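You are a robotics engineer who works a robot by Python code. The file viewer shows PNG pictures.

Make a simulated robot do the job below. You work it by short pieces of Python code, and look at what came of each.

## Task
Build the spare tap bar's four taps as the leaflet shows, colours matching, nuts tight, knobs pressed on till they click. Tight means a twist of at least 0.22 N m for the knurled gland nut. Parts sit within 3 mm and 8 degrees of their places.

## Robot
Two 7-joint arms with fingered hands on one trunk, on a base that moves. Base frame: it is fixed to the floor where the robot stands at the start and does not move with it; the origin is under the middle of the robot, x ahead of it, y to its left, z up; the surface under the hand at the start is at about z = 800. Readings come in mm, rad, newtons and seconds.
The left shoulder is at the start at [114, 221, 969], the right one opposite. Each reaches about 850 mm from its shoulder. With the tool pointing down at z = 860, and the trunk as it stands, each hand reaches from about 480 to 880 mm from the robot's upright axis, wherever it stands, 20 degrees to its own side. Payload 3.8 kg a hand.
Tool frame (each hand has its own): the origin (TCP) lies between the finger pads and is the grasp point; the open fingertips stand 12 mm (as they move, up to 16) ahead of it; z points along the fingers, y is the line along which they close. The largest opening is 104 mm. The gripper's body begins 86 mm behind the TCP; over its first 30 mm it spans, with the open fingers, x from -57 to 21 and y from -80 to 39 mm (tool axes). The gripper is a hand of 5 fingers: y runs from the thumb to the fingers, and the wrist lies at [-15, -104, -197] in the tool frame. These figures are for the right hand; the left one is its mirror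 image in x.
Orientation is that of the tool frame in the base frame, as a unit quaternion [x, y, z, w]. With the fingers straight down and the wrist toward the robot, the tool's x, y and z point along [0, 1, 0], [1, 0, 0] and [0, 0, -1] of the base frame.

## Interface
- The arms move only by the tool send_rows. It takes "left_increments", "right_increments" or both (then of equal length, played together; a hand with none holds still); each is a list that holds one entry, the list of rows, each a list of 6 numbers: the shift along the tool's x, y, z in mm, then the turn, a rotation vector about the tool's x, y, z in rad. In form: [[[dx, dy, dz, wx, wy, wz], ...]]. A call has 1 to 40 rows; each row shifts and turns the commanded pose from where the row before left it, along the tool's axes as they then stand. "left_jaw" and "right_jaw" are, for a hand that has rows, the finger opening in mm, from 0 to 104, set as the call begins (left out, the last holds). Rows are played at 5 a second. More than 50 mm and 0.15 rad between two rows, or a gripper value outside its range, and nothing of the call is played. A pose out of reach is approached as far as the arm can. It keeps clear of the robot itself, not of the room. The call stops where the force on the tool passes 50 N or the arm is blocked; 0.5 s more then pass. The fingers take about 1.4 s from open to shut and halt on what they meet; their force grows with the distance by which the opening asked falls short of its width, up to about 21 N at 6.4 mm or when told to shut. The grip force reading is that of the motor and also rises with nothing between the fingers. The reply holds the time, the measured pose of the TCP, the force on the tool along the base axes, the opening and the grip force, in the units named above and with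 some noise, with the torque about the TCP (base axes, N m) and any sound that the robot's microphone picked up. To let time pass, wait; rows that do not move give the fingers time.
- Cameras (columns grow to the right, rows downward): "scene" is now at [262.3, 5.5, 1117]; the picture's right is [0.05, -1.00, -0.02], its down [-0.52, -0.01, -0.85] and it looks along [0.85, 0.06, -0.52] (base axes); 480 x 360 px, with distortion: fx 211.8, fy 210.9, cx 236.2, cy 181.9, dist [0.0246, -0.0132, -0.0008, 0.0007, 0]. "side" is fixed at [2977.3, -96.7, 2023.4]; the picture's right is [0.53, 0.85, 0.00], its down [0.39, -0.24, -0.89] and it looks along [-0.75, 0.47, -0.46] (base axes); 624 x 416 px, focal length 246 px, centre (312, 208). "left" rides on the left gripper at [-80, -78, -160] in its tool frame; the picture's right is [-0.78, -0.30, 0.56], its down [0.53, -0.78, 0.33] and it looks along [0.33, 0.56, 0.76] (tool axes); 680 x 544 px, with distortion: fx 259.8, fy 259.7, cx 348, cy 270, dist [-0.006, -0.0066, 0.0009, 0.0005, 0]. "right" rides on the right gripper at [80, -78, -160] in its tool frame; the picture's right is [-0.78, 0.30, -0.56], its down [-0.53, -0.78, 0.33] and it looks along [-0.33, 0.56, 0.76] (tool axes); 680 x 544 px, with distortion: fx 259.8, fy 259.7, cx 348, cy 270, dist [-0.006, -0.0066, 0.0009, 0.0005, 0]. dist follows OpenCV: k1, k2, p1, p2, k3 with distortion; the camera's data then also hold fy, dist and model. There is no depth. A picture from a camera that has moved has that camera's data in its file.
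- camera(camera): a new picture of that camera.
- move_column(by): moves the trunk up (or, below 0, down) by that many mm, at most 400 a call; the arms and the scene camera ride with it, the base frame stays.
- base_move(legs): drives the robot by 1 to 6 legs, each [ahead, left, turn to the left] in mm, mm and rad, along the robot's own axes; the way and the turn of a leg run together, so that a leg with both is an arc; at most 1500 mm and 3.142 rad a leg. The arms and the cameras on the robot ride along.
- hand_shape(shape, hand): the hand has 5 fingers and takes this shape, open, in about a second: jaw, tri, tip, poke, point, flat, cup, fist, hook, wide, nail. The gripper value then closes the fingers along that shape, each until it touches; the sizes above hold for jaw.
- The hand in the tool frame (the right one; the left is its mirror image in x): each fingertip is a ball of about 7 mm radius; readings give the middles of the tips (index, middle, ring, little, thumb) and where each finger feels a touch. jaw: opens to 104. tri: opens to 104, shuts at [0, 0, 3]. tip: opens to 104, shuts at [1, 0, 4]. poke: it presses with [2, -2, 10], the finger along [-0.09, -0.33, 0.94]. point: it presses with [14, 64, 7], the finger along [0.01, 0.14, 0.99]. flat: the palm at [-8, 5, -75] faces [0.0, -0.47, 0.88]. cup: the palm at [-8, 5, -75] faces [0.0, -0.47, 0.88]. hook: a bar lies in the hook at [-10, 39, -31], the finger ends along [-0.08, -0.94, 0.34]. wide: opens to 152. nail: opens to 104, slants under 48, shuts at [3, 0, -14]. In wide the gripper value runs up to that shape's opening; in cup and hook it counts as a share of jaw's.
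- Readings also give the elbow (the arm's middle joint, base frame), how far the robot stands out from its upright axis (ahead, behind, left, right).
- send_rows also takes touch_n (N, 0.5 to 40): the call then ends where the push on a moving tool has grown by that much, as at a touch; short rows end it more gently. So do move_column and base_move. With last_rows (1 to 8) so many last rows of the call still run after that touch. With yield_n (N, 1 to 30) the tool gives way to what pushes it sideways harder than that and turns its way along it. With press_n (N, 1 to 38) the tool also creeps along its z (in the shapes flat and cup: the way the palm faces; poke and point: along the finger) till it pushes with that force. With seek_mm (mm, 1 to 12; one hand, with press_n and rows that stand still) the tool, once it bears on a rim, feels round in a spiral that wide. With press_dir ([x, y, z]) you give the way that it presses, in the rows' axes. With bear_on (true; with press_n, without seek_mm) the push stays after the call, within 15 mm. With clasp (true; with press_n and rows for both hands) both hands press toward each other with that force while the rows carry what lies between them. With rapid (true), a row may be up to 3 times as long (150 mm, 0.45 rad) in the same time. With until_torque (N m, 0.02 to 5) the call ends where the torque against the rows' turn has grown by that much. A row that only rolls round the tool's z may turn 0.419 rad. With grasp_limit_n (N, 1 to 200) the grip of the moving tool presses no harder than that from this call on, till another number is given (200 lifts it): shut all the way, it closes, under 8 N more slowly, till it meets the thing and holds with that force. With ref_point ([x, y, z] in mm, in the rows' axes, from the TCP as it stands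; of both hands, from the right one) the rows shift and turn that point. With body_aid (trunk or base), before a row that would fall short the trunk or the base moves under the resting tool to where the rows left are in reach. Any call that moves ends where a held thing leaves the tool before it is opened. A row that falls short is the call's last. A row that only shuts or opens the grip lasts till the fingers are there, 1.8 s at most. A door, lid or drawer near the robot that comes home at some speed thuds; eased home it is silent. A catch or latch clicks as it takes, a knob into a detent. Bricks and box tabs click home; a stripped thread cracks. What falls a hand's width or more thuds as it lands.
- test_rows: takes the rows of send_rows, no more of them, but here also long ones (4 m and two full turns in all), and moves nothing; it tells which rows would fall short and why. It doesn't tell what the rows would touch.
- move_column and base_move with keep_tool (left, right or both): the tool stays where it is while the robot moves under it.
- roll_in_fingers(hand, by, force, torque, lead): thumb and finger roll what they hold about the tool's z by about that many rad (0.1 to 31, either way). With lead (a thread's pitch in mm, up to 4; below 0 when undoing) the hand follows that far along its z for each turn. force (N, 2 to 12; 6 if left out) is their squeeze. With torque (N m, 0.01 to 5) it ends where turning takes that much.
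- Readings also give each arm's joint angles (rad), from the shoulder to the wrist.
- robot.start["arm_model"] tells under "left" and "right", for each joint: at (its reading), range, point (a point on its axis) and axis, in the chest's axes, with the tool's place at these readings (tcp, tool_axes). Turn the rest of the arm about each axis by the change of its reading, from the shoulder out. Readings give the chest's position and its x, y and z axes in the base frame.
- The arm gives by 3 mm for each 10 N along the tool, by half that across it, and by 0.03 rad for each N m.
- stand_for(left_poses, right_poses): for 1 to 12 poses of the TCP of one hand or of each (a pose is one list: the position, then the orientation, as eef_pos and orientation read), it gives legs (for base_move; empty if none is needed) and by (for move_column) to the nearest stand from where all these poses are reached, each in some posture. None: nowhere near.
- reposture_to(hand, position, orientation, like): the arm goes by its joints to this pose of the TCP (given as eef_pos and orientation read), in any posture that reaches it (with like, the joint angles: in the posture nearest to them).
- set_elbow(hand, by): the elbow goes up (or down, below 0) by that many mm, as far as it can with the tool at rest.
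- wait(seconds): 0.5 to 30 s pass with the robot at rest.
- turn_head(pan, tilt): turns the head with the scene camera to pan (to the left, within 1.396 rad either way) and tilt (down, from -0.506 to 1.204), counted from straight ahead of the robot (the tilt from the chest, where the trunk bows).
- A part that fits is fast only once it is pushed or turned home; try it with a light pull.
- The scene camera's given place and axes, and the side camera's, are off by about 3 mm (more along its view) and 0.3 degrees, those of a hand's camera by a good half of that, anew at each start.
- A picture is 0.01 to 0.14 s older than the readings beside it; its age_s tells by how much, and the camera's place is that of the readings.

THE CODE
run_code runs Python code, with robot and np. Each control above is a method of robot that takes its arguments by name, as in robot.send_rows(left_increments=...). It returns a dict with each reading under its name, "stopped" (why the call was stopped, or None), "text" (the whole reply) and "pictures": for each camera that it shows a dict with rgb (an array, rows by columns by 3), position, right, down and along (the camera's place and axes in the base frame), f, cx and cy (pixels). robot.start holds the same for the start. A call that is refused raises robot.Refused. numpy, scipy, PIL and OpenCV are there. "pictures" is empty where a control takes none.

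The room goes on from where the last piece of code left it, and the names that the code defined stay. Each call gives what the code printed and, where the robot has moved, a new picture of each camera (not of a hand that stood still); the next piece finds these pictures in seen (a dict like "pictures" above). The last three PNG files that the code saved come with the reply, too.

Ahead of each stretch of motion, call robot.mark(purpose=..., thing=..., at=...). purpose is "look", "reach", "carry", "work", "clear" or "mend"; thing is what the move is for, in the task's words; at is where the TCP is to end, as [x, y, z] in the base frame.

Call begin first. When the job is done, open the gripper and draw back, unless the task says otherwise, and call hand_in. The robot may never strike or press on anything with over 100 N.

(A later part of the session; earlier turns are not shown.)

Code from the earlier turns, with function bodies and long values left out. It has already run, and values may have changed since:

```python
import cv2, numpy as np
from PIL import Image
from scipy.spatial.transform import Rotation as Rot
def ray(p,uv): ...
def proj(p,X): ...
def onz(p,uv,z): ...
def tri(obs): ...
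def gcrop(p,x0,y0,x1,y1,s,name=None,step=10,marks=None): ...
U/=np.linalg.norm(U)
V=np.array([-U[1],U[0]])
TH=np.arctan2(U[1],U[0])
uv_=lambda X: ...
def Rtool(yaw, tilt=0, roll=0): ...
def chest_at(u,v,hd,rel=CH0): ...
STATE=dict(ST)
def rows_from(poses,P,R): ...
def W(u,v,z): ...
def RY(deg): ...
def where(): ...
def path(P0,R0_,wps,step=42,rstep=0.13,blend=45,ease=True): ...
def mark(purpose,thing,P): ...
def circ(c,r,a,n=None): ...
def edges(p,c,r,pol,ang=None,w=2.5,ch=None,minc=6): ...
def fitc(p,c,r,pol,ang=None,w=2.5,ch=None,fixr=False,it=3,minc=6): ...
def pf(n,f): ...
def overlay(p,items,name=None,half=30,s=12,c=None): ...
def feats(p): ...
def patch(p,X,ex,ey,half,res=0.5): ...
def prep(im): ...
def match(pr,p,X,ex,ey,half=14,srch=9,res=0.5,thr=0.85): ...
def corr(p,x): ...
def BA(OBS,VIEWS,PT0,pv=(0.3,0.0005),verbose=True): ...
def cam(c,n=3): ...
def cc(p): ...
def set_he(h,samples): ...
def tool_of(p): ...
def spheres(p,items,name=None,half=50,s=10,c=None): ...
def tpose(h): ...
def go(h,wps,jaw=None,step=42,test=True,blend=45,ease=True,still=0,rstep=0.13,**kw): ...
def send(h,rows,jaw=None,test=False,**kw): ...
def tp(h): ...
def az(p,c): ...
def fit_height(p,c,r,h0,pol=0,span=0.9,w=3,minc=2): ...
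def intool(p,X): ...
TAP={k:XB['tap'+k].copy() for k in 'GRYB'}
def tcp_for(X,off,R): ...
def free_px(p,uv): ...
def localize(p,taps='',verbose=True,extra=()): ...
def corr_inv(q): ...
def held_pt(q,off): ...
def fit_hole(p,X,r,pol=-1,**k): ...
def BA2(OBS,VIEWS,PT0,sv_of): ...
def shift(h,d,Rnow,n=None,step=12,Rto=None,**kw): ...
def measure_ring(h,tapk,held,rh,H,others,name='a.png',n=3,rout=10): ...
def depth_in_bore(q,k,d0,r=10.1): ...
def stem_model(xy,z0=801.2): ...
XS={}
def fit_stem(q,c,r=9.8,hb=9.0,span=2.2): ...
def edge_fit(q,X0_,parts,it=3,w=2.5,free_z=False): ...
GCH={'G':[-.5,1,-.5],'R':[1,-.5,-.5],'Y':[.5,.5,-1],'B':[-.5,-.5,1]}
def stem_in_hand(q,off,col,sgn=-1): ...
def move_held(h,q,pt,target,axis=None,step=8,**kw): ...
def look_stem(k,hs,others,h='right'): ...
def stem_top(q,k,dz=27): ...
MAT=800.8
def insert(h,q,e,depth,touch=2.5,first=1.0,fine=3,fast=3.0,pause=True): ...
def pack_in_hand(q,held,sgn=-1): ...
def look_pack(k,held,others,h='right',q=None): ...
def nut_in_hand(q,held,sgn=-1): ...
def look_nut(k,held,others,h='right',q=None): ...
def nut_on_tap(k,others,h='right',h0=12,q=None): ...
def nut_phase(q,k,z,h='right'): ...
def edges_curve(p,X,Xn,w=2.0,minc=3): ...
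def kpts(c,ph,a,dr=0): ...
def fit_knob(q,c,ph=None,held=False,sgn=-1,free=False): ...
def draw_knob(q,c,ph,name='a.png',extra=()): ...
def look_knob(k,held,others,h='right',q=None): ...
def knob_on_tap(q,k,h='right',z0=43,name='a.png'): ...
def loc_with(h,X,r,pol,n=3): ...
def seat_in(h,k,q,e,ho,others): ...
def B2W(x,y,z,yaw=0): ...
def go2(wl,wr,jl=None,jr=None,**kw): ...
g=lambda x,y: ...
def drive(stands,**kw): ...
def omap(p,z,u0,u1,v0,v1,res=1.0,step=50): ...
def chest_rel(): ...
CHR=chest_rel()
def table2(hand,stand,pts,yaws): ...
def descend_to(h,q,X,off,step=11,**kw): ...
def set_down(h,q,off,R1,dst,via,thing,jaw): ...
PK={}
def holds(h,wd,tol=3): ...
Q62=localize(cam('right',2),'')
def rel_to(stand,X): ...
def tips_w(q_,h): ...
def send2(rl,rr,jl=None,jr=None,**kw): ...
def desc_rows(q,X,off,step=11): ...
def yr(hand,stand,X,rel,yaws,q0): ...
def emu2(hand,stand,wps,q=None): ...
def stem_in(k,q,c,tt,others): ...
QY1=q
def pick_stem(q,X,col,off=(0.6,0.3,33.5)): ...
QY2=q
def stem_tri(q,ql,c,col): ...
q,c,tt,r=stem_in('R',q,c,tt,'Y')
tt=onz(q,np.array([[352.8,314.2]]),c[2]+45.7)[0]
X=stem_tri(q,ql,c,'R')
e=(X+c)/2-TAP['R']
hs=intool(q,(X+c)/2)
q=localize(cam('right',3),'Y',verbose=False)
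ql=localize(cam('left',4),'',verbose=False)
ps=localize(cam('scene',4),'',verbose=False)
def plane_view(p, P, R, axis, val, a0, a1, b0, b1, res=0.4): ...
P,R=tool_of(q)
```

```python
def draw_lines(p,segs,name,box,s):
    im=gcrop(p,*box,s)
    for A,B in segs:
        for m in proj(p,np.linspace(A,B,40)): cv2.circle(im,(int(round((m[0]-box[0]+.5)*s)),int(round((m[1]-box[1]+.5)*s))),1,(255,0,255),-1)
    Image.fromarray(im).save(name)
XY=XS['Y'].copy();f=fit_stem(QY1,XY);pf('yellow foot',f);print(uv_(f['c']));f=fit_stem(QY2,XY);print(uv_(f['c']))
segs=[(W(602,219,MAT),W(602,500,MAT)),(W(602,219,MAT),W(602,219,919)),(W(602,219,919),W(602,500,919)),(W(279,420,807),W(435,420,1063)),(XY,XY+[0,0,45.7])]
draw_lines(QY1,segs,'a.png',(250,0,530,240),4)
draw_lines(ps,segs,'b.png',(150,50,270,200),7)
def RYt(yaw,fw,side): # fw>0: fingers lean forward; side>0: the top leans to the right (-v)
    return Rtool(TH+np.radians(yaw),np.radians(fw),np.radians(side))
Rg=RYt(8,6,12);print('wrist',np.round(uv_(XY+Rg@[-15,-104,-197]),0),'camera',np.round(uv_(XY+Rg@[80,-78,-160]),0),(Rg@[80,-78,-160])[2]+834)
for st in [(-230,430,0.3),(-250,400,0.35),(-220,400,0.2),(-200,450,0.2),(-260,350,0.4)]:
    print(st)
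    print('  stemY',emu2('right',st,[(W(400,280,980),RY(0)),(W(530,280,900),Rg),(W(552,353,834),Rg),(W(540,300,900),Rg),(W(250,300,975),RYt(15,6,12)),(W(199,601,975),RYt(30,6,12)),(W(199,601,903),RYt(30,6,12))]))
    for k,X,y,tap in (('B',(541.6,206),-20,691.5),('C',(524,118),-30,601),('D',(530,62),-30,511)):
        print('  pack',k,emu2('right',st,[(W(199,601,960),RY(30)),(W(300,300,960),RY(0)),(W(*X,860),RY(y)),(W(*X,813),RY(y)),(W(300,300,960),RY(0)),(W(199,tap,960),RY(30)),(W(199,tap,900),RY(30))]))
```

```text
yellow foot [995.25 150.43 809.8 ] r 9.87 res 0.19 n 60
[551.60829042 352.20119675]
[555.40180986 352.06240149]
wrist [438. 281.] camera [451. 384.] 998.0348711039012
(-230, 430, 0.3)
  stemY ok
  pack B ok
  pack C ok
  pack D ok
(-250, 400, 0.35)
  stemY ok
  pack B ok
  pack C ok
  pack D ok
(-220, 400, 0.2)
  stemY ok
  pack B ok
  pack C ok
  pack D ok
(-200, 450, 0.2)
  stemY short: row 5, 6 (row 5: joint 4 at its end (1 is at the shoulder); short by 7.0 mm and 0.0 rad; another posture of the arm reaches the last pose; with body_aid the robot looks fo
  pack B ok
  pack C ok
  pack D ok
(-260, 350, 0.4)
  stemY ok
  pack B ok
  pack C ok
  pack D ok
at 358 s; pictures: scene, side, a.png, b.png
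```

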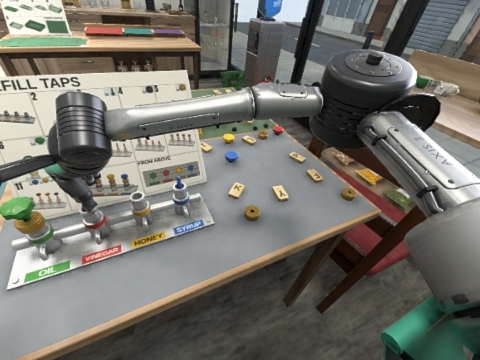

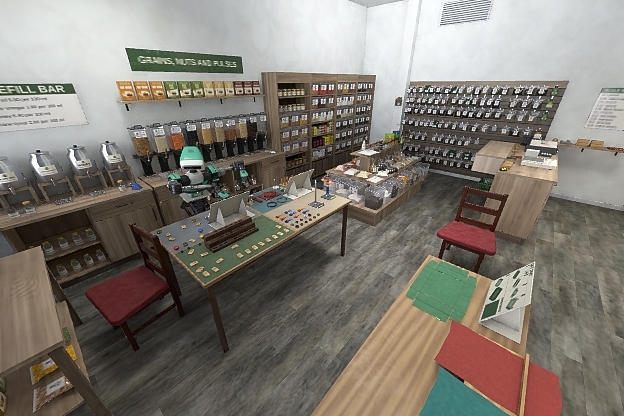

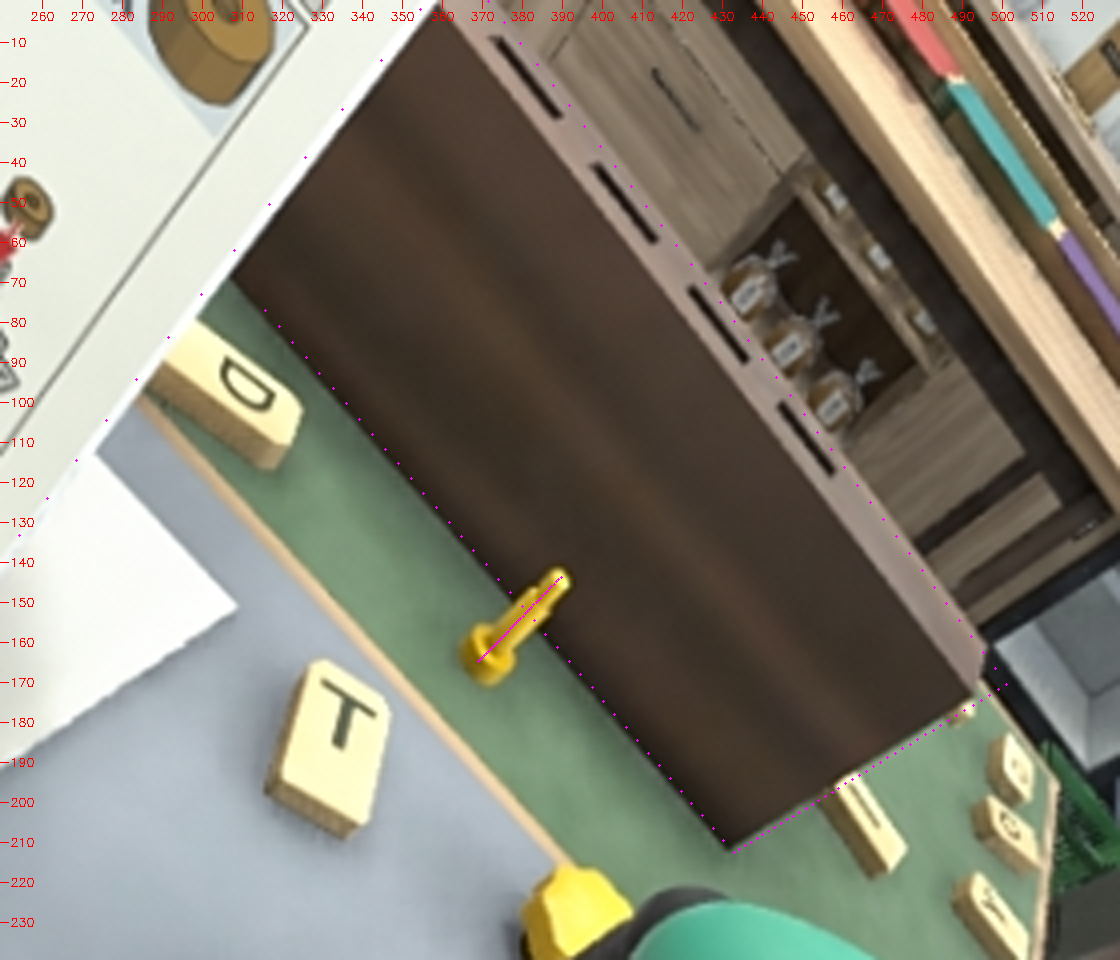

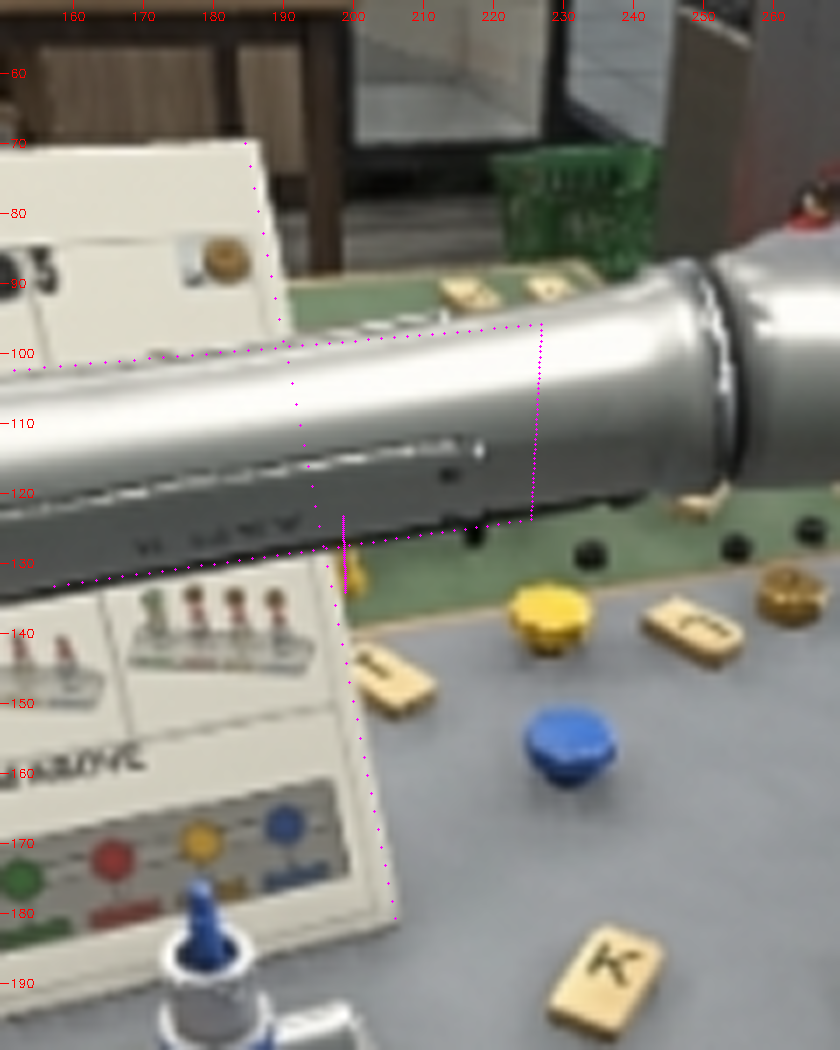

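```python
segs=[(W(600,220,MAT),W(600,220,906)),(W(600,220,906),W(600,500,906)),(W(600,220,906),W(645,220,906)),(W(600,220,MAT),W(735,220,MAT))]
draw_lines(Q62,segs,'a.png',(420,140,660,380),4)
draw_lines(QY1,segs,'b.png',(400,120,530,240),7)
print(uv_(Q62['position']),Q62['position'][2])
```

```text
[844.25558871  58.65000507] 969.5668505707185
at 358 s; pictures: a.png, b.png
```

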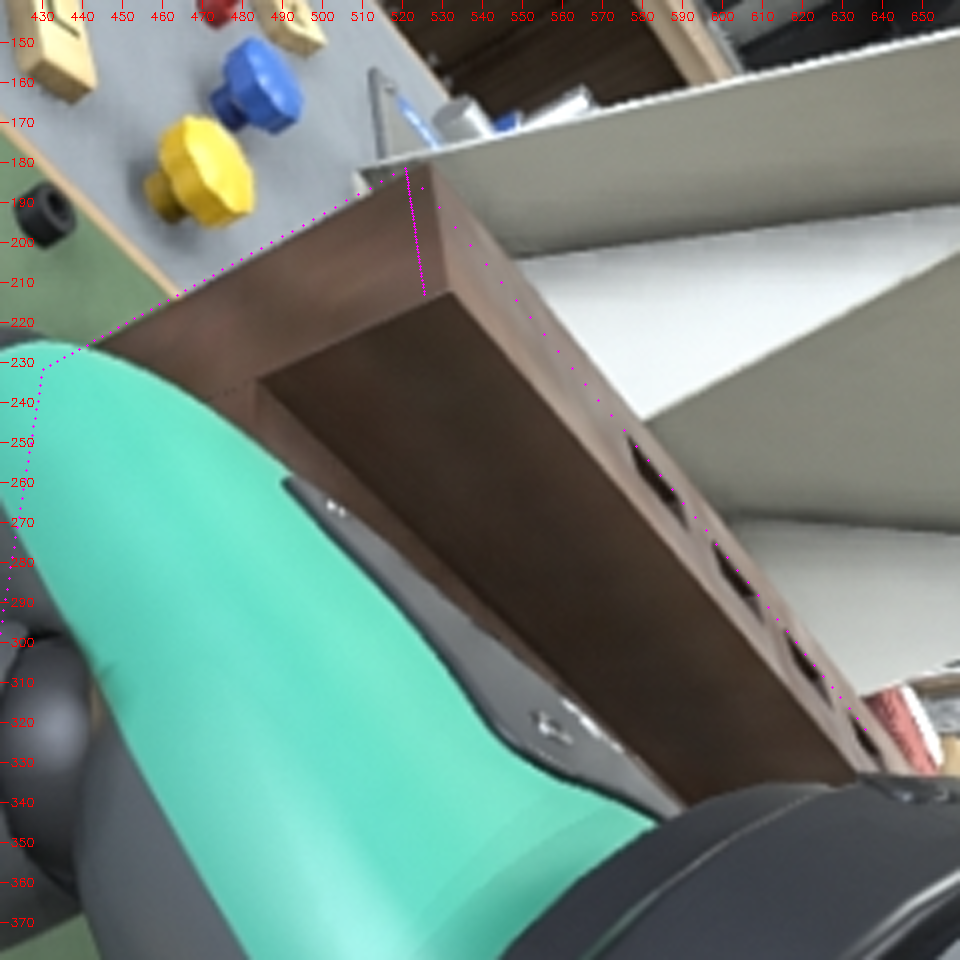

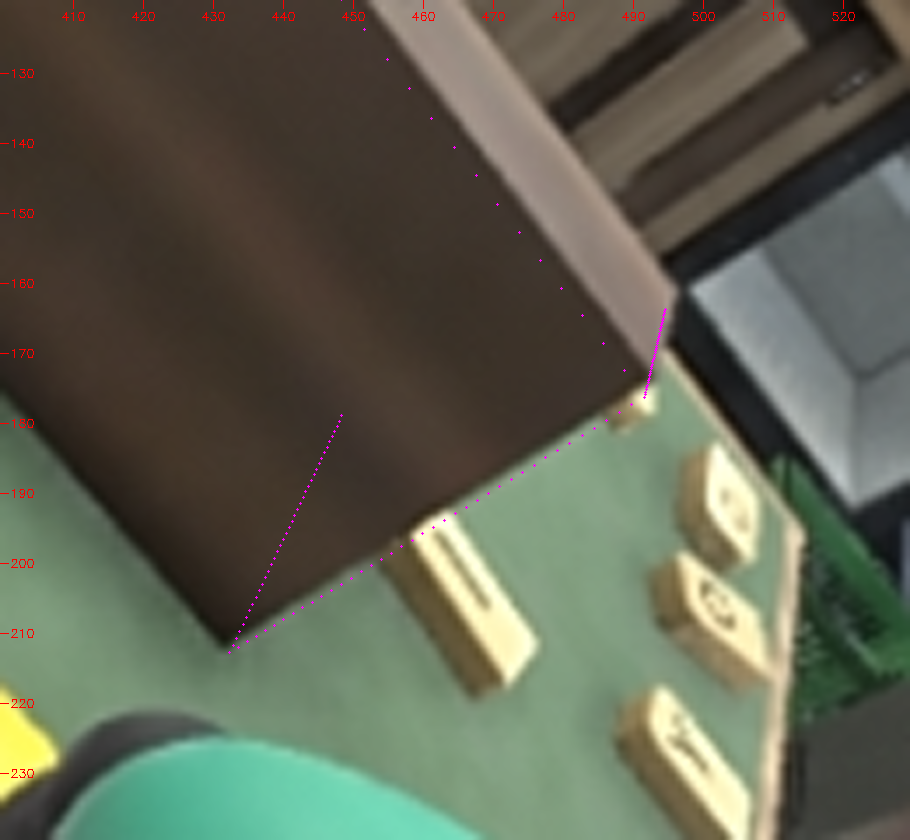

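```python
for st in [(-245,415,0.3),(-255,425,0.3),(-235,425,0.3),(-245,405,0.3)]:
    s=[emu2('right',st,[(W(400,280,980),RY(0)),(W(530,280,900),Rg),(W(552,353,834),Rg),(W(540,300,900),Rg),(W(250,330,975),RYt(10,6,12)),(W(199,601,975),RYt(30,6,12)),(W(199,601,903),RYt(30,6,12))])]
    for k,X,y,tap in (('B',(541.6,206),-20,691.5),('C',(524,118),-30,601),('D',(530,62),-30,511)):
        s.append(emu2('right',st,[(W(199,601,960),RY(30)),(W(280,330,960),RY(10)),(W(*X,860),RY(y)),(W(*X,813),RY(y)),(W(280,330,960),RY(10)),(W(199,tap,960),RY(30)),(W(199,tap,900),RY(30))]))
    print(st,[x[:60] for x in s])
def job(st,X,y,tap,z=815,via=(200,400,965),yv=None,yt=30):
    yv=(y+yt)/2 if yv is None else yv
    return emu2('right',st,[(W(199,601,965),RY(yt)),(W(*via),RY(yv)),(W(*X,z+45),RY(y)),(W(*X,z),RY(y)),(W(*via),RY(yv)),(W(199,tap,965),RY(yt)),(W(199,tap,905),RY(yt))])
for st in [(-270,500,0),(-300,500,0),(-290,520,-0.1),(-300,480,0.1),(-245,415,0.3)]:
    print(st)
    for k,X,ys,tap in (('nutB',(120,353),(0,-30,-60,-90),511),('nutC',(76,55),(-45,-75,-100),601),('nutD',(456,121),(-15,-35),691.5),('knR',(460,47),(-5.4,-50.4),691.5),('knY',(463,268),(0,-45),601),('knB',(353,305),(-12,-57),511)):
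        print('  ',k,[(y,job(st,X,y,tap)[:36]) for y in ys])
```

```text
(-245, 415, 0.3) ['ok', 'ok', 'ok', 'ok']
(-255, 425, 0.3) ['ok', 'ok', 'ok', 'ok']
(-235, 425, 0.3) ['ok', 'ok', 'ok', 'ok']
(-245, 405, 0.3) ['ok', 'ok', 'ok', 'ok']
(-270, 500, 0)
   nutB [(0, 'short: row 3, 4 (row 3: joint 4 at i'), (-30, 'ok'), (-60, 'ok'), (-90, 'ok')]
   nutC [(-45, 'short: row 3, 4, 5 (row 3: joint 4 a'), (-75, 'ok'), (-100, 'ok')]
   nutD [(-15, 'ok'), (-35, 'ok')]
   knR [(-5.4, 'short: row 3, 4 (row 3: joint 7 at i'), (-50.4, 'ok')]
   knY [(0, 'ok'), (-45, 'ok')]
   knB [(-12, 'ok'), (-57, 'ok')]
(-300, 500, 0)
   nutB [(0, 'ok'), (-30, 'ok'), (-60, 'ok'), (-90, 'ok')]
   nutC [(-45, 'ok'), (-75, 'ok'), (-100, 'ok')]
   nutD [(-15, 'ok'), (-35, 'ok')]
   knR [(-5.4, 'short: row 3, 4, 5 (row 3: joint 7 a'), (-50.4, 'short: row 3, 4 (row 3: the arm is s')]
   knY [(0, 'ok'), (-45, 'ok')]
   knB [(-12, 'ok'), (-57, 'ok')]
(-290, 520, -0.1)
   nutB [(0, 'ok'), (-30, 'ok'), (-60, 'ok'), (-90, 'ok')]
   nutC [(-45, 'ok'), (-75, 'ok'), (-100, 'ok')]
   nutD [(-15, 'ok'), (-35, 'ok')]
   knR [(-5.4, 'short: row 3, 4, 5 (row 3: joint 7 a'), (-50.4, 'short: row 3, 4 (row 3: the arm is s')]
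   knY [(0, 'ok'), (-45, 'short: row 4 (row 4: the arm is stre')]
   knB [(-12, 'ok'), (-57, 'ok')]
(-300, 480, 0.1)
   nutB [(0, 'short: row 3, 4 (row 3: joint 4 at i'), (-30, 'ok'), (-60, 'ok'), (-90, 'ok')]
   nutC [(-45, 'short: row 3, 4, 5 (row 3: joint 4 a'), (-75, 'ok'), (-100, 'ok')]
   nutD [(-15, 'ok'), (-35, 'ok')]
   knR [(-5.4, 'short: row 3, 4 (row 3: joint 7 at i'), (-50.4, 'ok')]
   knY [(0, 'ok'), (-45, 'ok')]
   knB [(-12, 'ok'), (-57, 'ok')]
(-245, 415, 0.3)
   nutB [(0, 'short: row 3, 4, 5 (row 3: joint 4 a'), (-30, 'short: row 3, 4, 5 (row 3: joint 4 a'), (-60, 'ok'), (-90, 'ok')]
   nutC [(-45, 'short: row 3, 4, 5 (row 3: joint 4 a'), (-75, 'short: row 3, 4, 5 (row 3: joint 4 a'), (-100, 'short: row 3, 4, 5 (row 3: joint 4 a')]
   nutD [(-15, 'ok'), (-35, 'ok')]
   knR [(-5.4, 'ok'), (-50.4, 'ok')]
   knY [(0, 'ok'), (-45, 'ok')]
   knB [(-12, 'ok'), (-57, 'ok')]
at 358 s; pictures: scene, side
```

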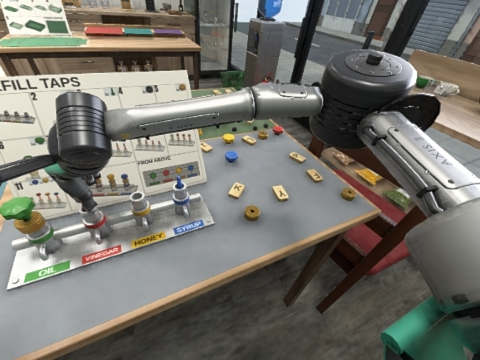

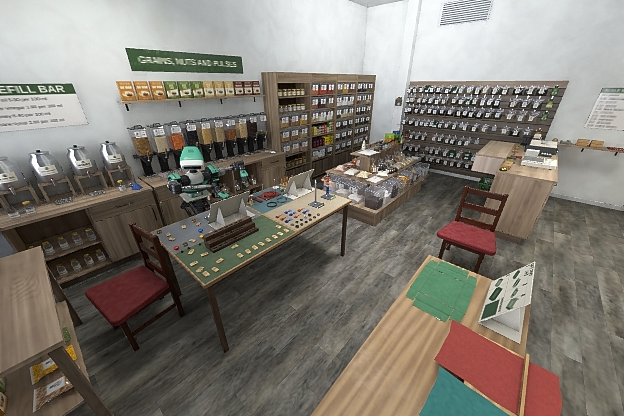

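```python
def alljobs(st):
    s={}
    s['stemY']=emu2('right',st,[(W(400,280,980),RY(0)),(W(530,280,900),Rg),(W(552,353,834),Rg),(W(540,300,900),Rg),(W(250,330,975),RYt(10,6,12)),(W(199,601,975),RYt(30,6,12)),(W(199,601,903),RYt(30,6,12))])
    for k,X,y,tap in (('pB',(541.6,206),-20,691.5),('pD',(530,62),-25,511),('nutB',(120,353),-60,511),('nutC',(76,55),-100,601),('knR',(460,47),-50.4,691.5)):
        s[k]=job(st,X,y,tap,z=813)
    return {k:v[7:50] for k,v in s.items() if v!='ok'}
for st in [(-240,480,0),(-250,470,0.05),(-260,460,0.1),(-260,480,0.15),(-270,470,0.2),(-280,480,0.25),(-250,490,0.1),(-290,480,0.35)]:
    print(st,np.round(uv_(chest_at(*st,rel=CHR)[0]+chest_at(*st,rel=CHR)[1]@[39.6,-221.1,0.1])),alljobs(st))
```

```text
(-240, 480, 0) [-177.  257.] {'pD': 'row 3, 4 (row 3: the arm is stretched; shor', 'nutC': 'row 3 (row 3: joint 3, 4, 6 at its end (1 i'}
(-250, 470, 0.05) [-176.  251.] {'pD': 'row 4 (row 4: the arm is stretched; short b', 'nutC': 'row 3, 4 (row 3: joint 3, 4, 6 at its end ('}
(-260, 460, 0.1) [-175.  245.] {'pD': 'row 4 (row 4: the arm is stretched; short b', 'nutC': 'row 3, 4, 5 (row 3: joint 3, 4, 6 at its en'}
(-260, 480, 0.15) [-164.  269.] {'nutC': 'row 3, 4, 5 (row 3: joint 4, 6 at its end ('}
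(-270, 470, 0.2) [-164.  264.] {'nutC': 'row 3, 4, 5 (row 3: joint 4, 6 at its end ('}
(-280, 480, 0.25) [-164.  280.] {'nutC': 'row 3, 4, 5 (row 3: joint 4, 6 at its end ('}
(-250, 490, 0.1) [-165.  275.] {'nutC': 'row 3, 4, 5 (row 3: joint 4 at its end (1 i'}
(-290, 480, 0.35) [-154.  293.] {'nutC': 'row 3, 4, 5 (row 3: joint 4, 6 at its end ('}
at 358 s; pictures: scene, side
```

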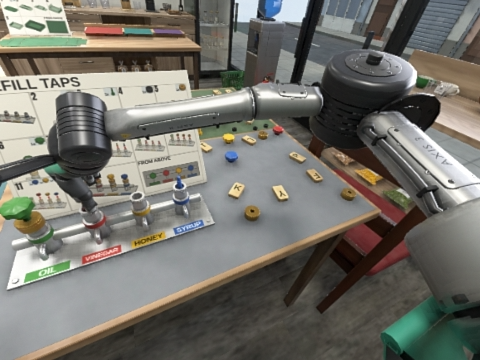

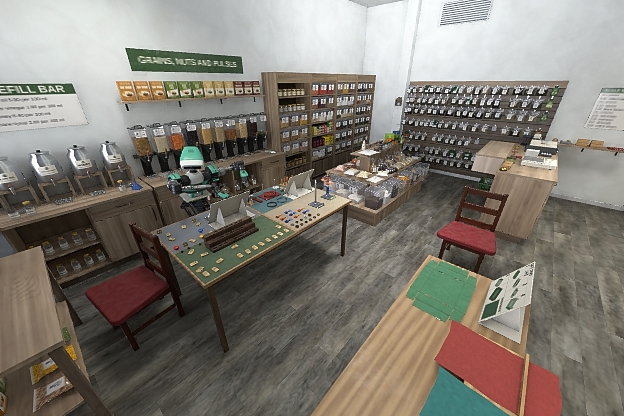

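```python
for top,base in (((374,308),(419,331)),((414,351),(452,360))):
    B=onz(ql,np.array([base],float),815)[0];v=ray(ql,np.array(top,float));o_=ql['position'];t=((B[:2]-o_[:2])@v[:2])/(v[:2]@v[:2]);print('peg',np.round(uv_(B)),'top z %.0f'%(o_+t*v)[2])
F=(-245,420,0.3)
def pre_drive(stand,P,R):
    """the pose now that the drive to stand will carry to P,R"""
    x,y,hd=STATE['robot x, y, heading'];Rz=Rot.from_euler('z',hd-(TH+stand[2])).as_matrix()
    return np.array([x,y,0])+Rz@(P-W(stand[0],stand[1],0)),Rz@R
P,R=tpose('right');T=pre_drive(F,W(420,265,950),RYt(5,3,6));print(uv_(T[0]))
mark('reach','yellow stem',XY+[0,0,34])
r=go('right',[(P+[0,0,60],R),(W(190,480,975),RY(12)),T],jaw=22)
if r['stopped'] is None: r=drive([F]);tp('right');tp('left')
```

```text
peg [162. 961.] top z 955
peg [104. 958.] top z 955
[254.96925394 259.79750311]
t 361.6 right stop: None | xyz [736.2 -21.5 948.7] uv [254.5 260.7] yaw -12.6 z-axis [ 0.044  0.115 -0.992] | F [0.1, -0.3, -0.5] T [-0.02, 0.0, -0.02] | w 22.8 g 0.1
   > right joints allow a turn about the tool's z of: [2.618, -0.349]
     by camera [735.9  -22.44 948.76] uv [253.91 259.88] z-axis [ 0.0448  0.1142 -0.9924] tips [[-0.4, 17.9, 4.8], [-0.8, -19.0, 2.0]]
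legs [[60.14, -198.06, 0.3]]
t 363.6 stop: None (array([-245.9,  423.1]), np.float64(0.303)) [633.0, 364.0, 577.0, 563.0] False 32.3 22.8
     by camera [893.44  29.77 947.41] uv [419.79 265.33] z-axis [ 0.0087  0.1225 -0.9924] tips [[-0.4, 17.9, 4.8], [-0.8, -19.0, 2.0]]
     by camera [ 399.53  542.45 1029.68] uv [ 91.34 896.91] z-axis [-9.0e-04 -3.5e-03 -1.0e+00] tips [[0.6, 22.4, 3.6], [0.0, -24.3, 3.9]]
at 364 s; pictures: scene, right, left, side
```

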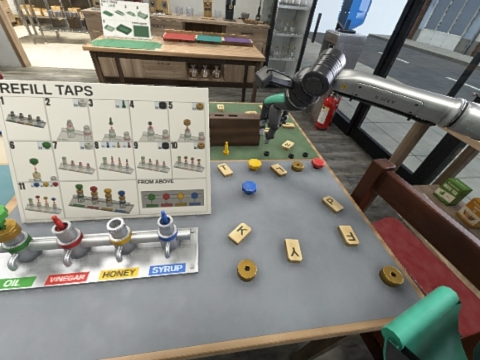

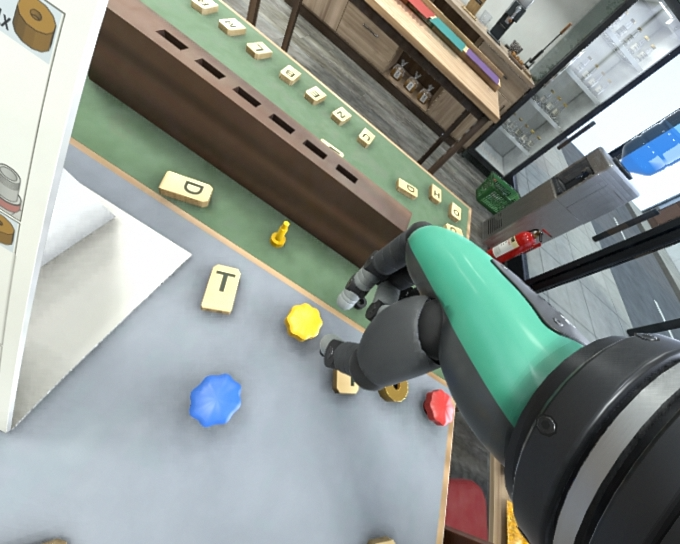

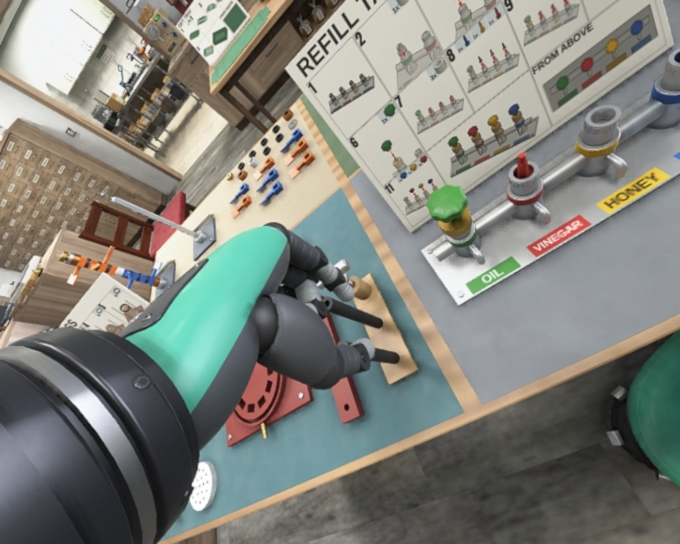

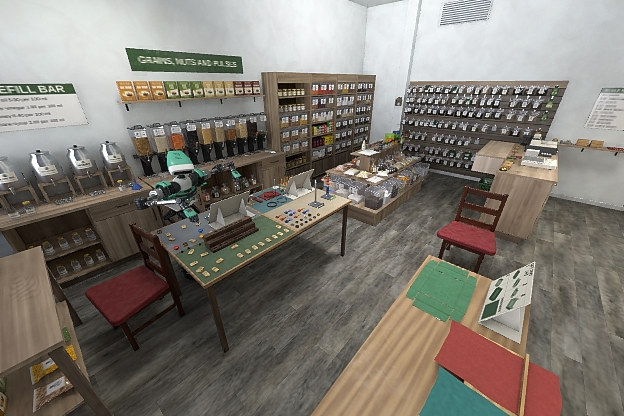

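```python
q=localize(cam('right',4),'');QY3=q;ps=localize(cam('scene',4),'',verbose=False)
f=fit_stem(q,XY);print(uv_(f['c']));XY[:2]=f['c'][:2]
P,R=tool_of(q)
Image.fromarray(plane_view(ps,P,R,1,-78,-100,160,-260,30)).save('b.png')
for k in PK:
    try: f=fitc(q,PK[k],5.2,-1);print(k,np.round(uv_(f['c']),1))
    except Exception as ex: print(k,'hidden')
Pr,Rr=tpose('right');dP=Pr-P;print('reported - true',dP)
Ph=XY+np.r_[-2*U-32*V,64]
r=go('right',[(W(515,285,905)+dP,Rg),(Ph+dP,Rg)],step=30)
q=localize(cam('right',3),'');ps=localize(cam('scene',4),'',verbose=False)
f=fit_stem(q,XY);XY[:2]=f['c'][:2]
c,res,n,tt=stem_in_hand(q,intool(q,XY),'Y');print(uv_(c),res,n,tt-c,'TCP',uv_(tool_of(q)[0]))
overlay(q,[(c,9.8),(c+[0,0,8.8],9.8),(c+[0,0,45.7],3.4)],'a.png',half=60,s=8,c=proj(q,c+[0,0,40]))
gcrop(ps,170,50,330,180,6,'c.png');
```

```text
located with 3 points, med px 0.05 tool shift [-0.16  0.64  0.57] z-axis [ 0.0098  0.1247 -0.9921]
[551.51562402 351.64744587]
B [540.5 204.4]
C hidden
D [567.   55.6]
reported - true [ 0.16300368 -0.64314207 -0.57067665]
t 365.5 right stop: None | xyz [1003.   119.4  865.6] uv [550.3 320.3] yaw 7.9 z-axis [ 0.005  0.23  -0.973] | F [0.0, -0.5, 0.7] T [0.01, 0.01, 0.01] | w 22.8 g 0.1
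   > right joints allow a turn about the tool's z of: [1.396, -0.175]
     by camera [1002.31  120.68  864.81] uv [549.96 321.67] z-axis [ 0.0069  0.2308 -0.973 ] tips [[-0.4, 17.9, 4.8], [-0.8, -19.0, 2.0]]
  located with 4 points, med px 0.04 tool shift [-1.63  0.41  0.54] z-axis [ 0.0063  0.2313 -0.9729]
[551.46667811 352.56490752] 0.10538677347444558 66 [ 0.0791299  -0.22704297 45.7       ] TCP [548.51174898 322.53193504]
at 365 s; pictures: scene, right, side, b.png, a.png, c.png
```

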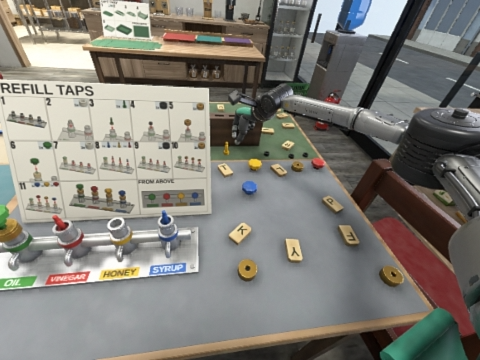

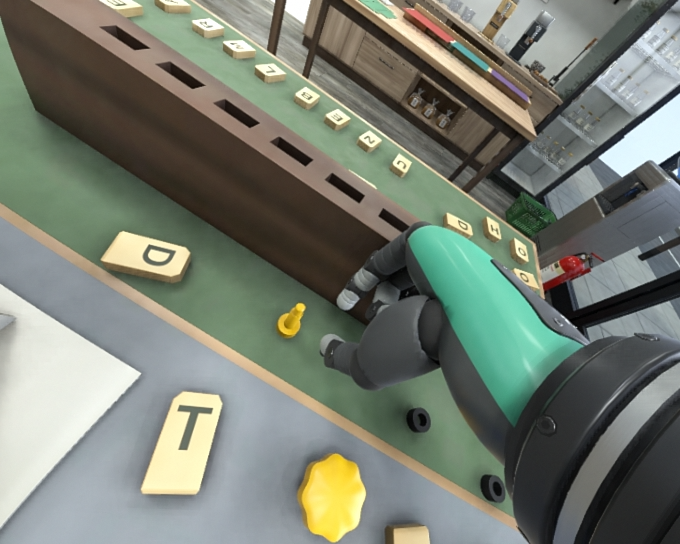

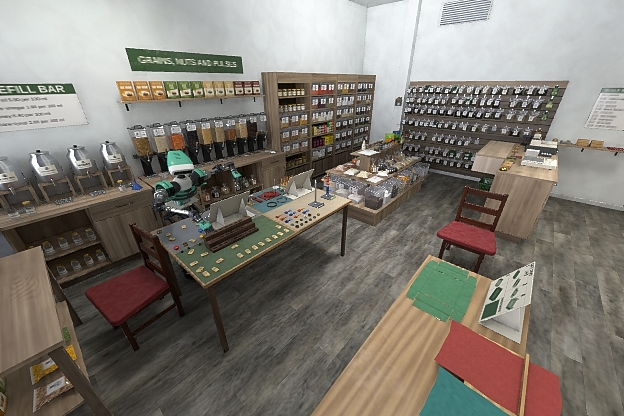

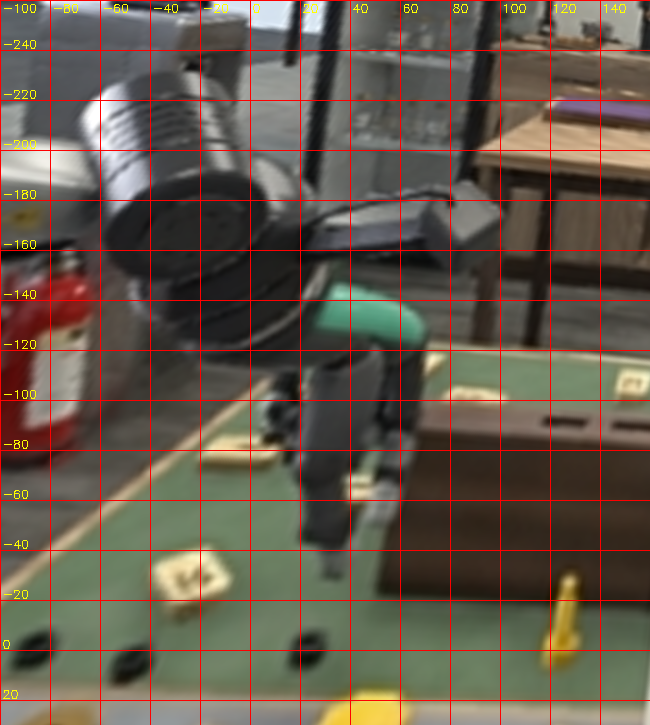

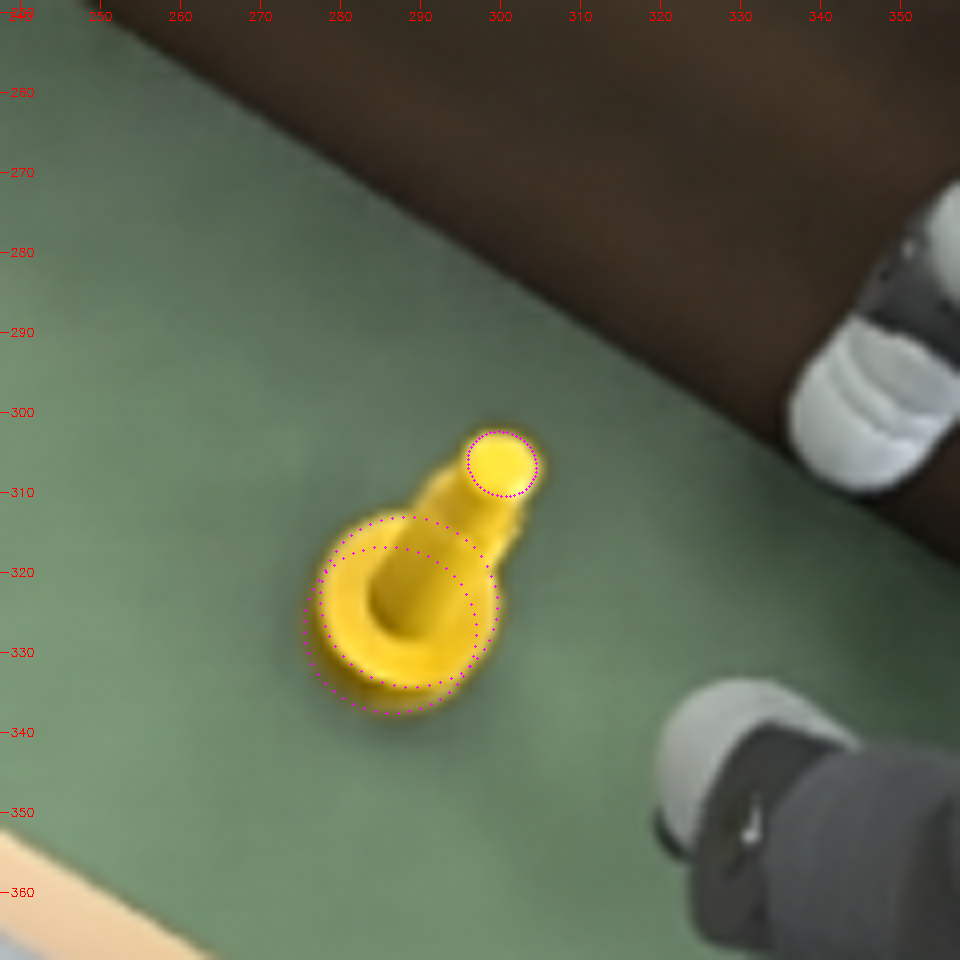

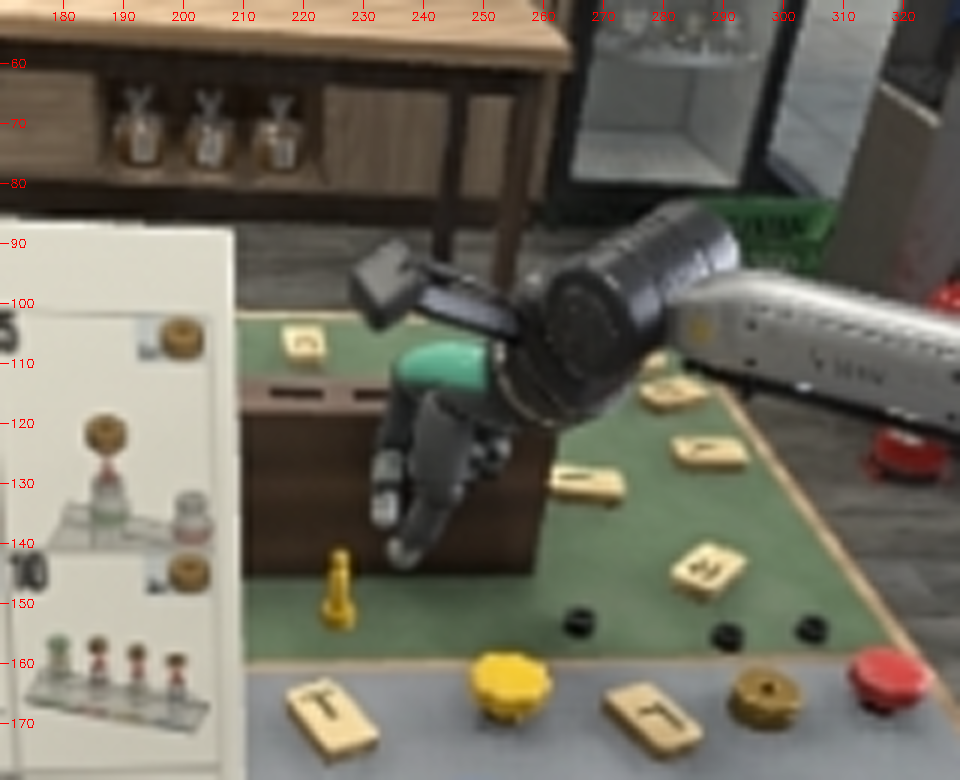

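```python
XY=c.copy();P,R=tool_of(q)
tgt=tcp_for(XY+[0,0,30],[0.6,0.3,3.5],R);print(uv_(tgt),tgt[2])
mid=tgt+np.r_[0.8*U-14*V,12]
r=send('right',rows_from(path(P,R,[(mid,R),(tgt,R)],step=6,blend=5,ease=False),P,R),touch_n=4)
q=localize(cam('right',3),'')
c,res,n,tt=stem_in_hand(q,intool(q,XY),'Y');print(uv_(c),res,n,tt-c,'grip point in tool',np.round(intool(q,c+[0,0,30]),2))
overlay(q,[(c,9.8),(c+[0,0,8.8],9.8),(c+[0,0,45.7],3.4)],'a.png',half=40,s=12,c=proj(q,c+[0,0,25]));
```

```text
[551.01512603 351.17372361] 834.0497243032543
t 367.7 right stop: None | xyz [997.8 147.4 834.1] uv [553.2 348.6] yaw 7.9 z-axis [ 0.008  0.23  -0.973] | F [-1.1, 0.1, 0.3] T [-0.02, 0.0, -0.02] | w 22.8 g 0.1
   > right joints allow a turn about the tool's z of: [1.222, -0.175]
     by camera [997.35 147.32 834.44] uv [552.75 348.62] z-axis [ 0.0089  0.2274 -0.9738] tips [[-0.4, 17.9, 4.8], [-0.8, -19.0, 2.0]]
  located with 4 points, med px 0.07 tool shift [-1.94  1.59  0.34] z-axis [ 0.0067  0.2311 -0.9729]
[551.79119973 351.93834738] 0.08347286259193343 60 [-0.08352088 -0.08106316 45.7       ] grip point in tool [0.31 0.21 4.18]
at 368 s; pictures: scene, right, side, a.png
```

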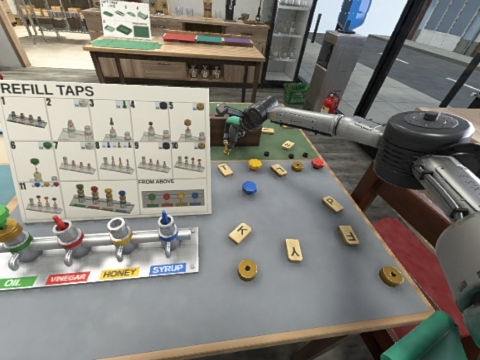

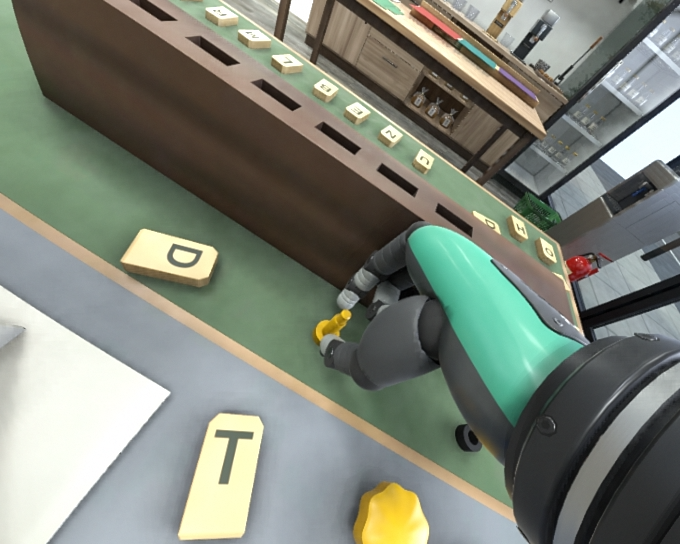

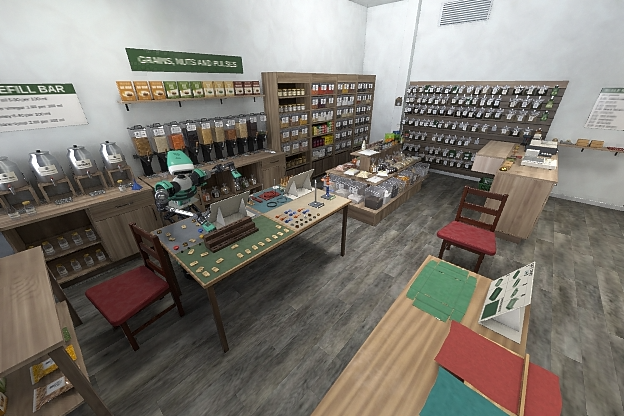

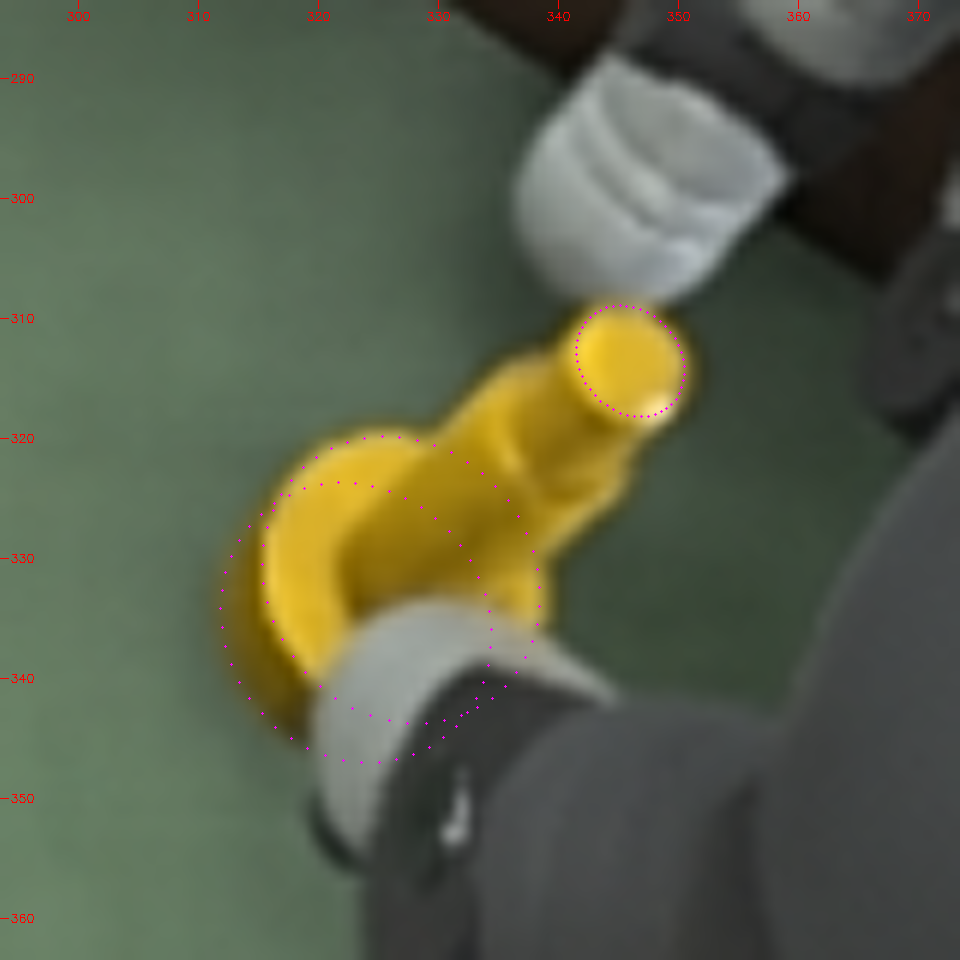

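```python
hs=intool(q,c);axS=tool_of(q)[1].T@[0,0,1.]
r=send('right',[[0]*6],jaw=0,grasp_limit_n=7)
q=localize(cam('right',3),'',verbose=False)
def stem_in_hand(q,off,col,sgn=-1):
    b=held_pt(q,off)
    A=sgn*np.linspace(AS[0],1.9,40);A2=sgn*np.linspace(AS[1],1.2,30)
    c,res,n=edge_fit(q,b,[(8.8,9.8,0,A,None),(0,9.8,0,A2,None)])
    tt=fitc(q,c+[0,0,45.7],3.4,1,w=2,ch=GCH[col],minc=2,ang=az(q,c)+np.pi+np.linspace(-1.6,1.6,30),fixr=True)
    return c,res,n,tt['c']
AS=(-0.1,-0.3)
c,res,n,tt=stem_in_hand(q,hs,'Y');print(np.round(hs,2),np.round(intool(q,c),2),res,n,tt-c);hs=intool(q,c)
overlay(q,[(c,9.8),(c+[0,0,8.8],9.8),(tt,3.4)],'a.png',half=40,s=12,c=proj(q,c+[0,0,25]));
```

```text
t 369.2 right stop: None | xyz [997.9 147.3 834. ] uv [553.3 348.5] yaw 7.8 z-axis [ 0.008  0.231 -0.973] | F [-0.2, 0.3, 0.0] T [0.01, 0.01, -0.02] | w 7.0 g 6.6
   > left_mean force: [-0.01, -0.03, 0.07]
   > right_mean force: [0.08, 0.25, 0.14]
   > right_touch: [[1.5, 3.2, 2.8], -, -, -, [0.3, -7.0, 2.4]]
   > right joints allow a turn about the tool's z of: [1.222, -0.175]
     by camera [997.41 147.13 834.28] uv [552.75 348.42] z-axis [ 0.0093  0.2276 -0.9737] tips [[0.7, 8.2, 4.4], [-0.3, -11.8, 3.0]]
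[-5.89 -2.91 33.36] [-5.92 -2.69 33.38] 0.08556596473382605 66 [-1.61070574 -1.02537757 45.7       ]
at 369 s; pictures: scene, right, side, a.png
```

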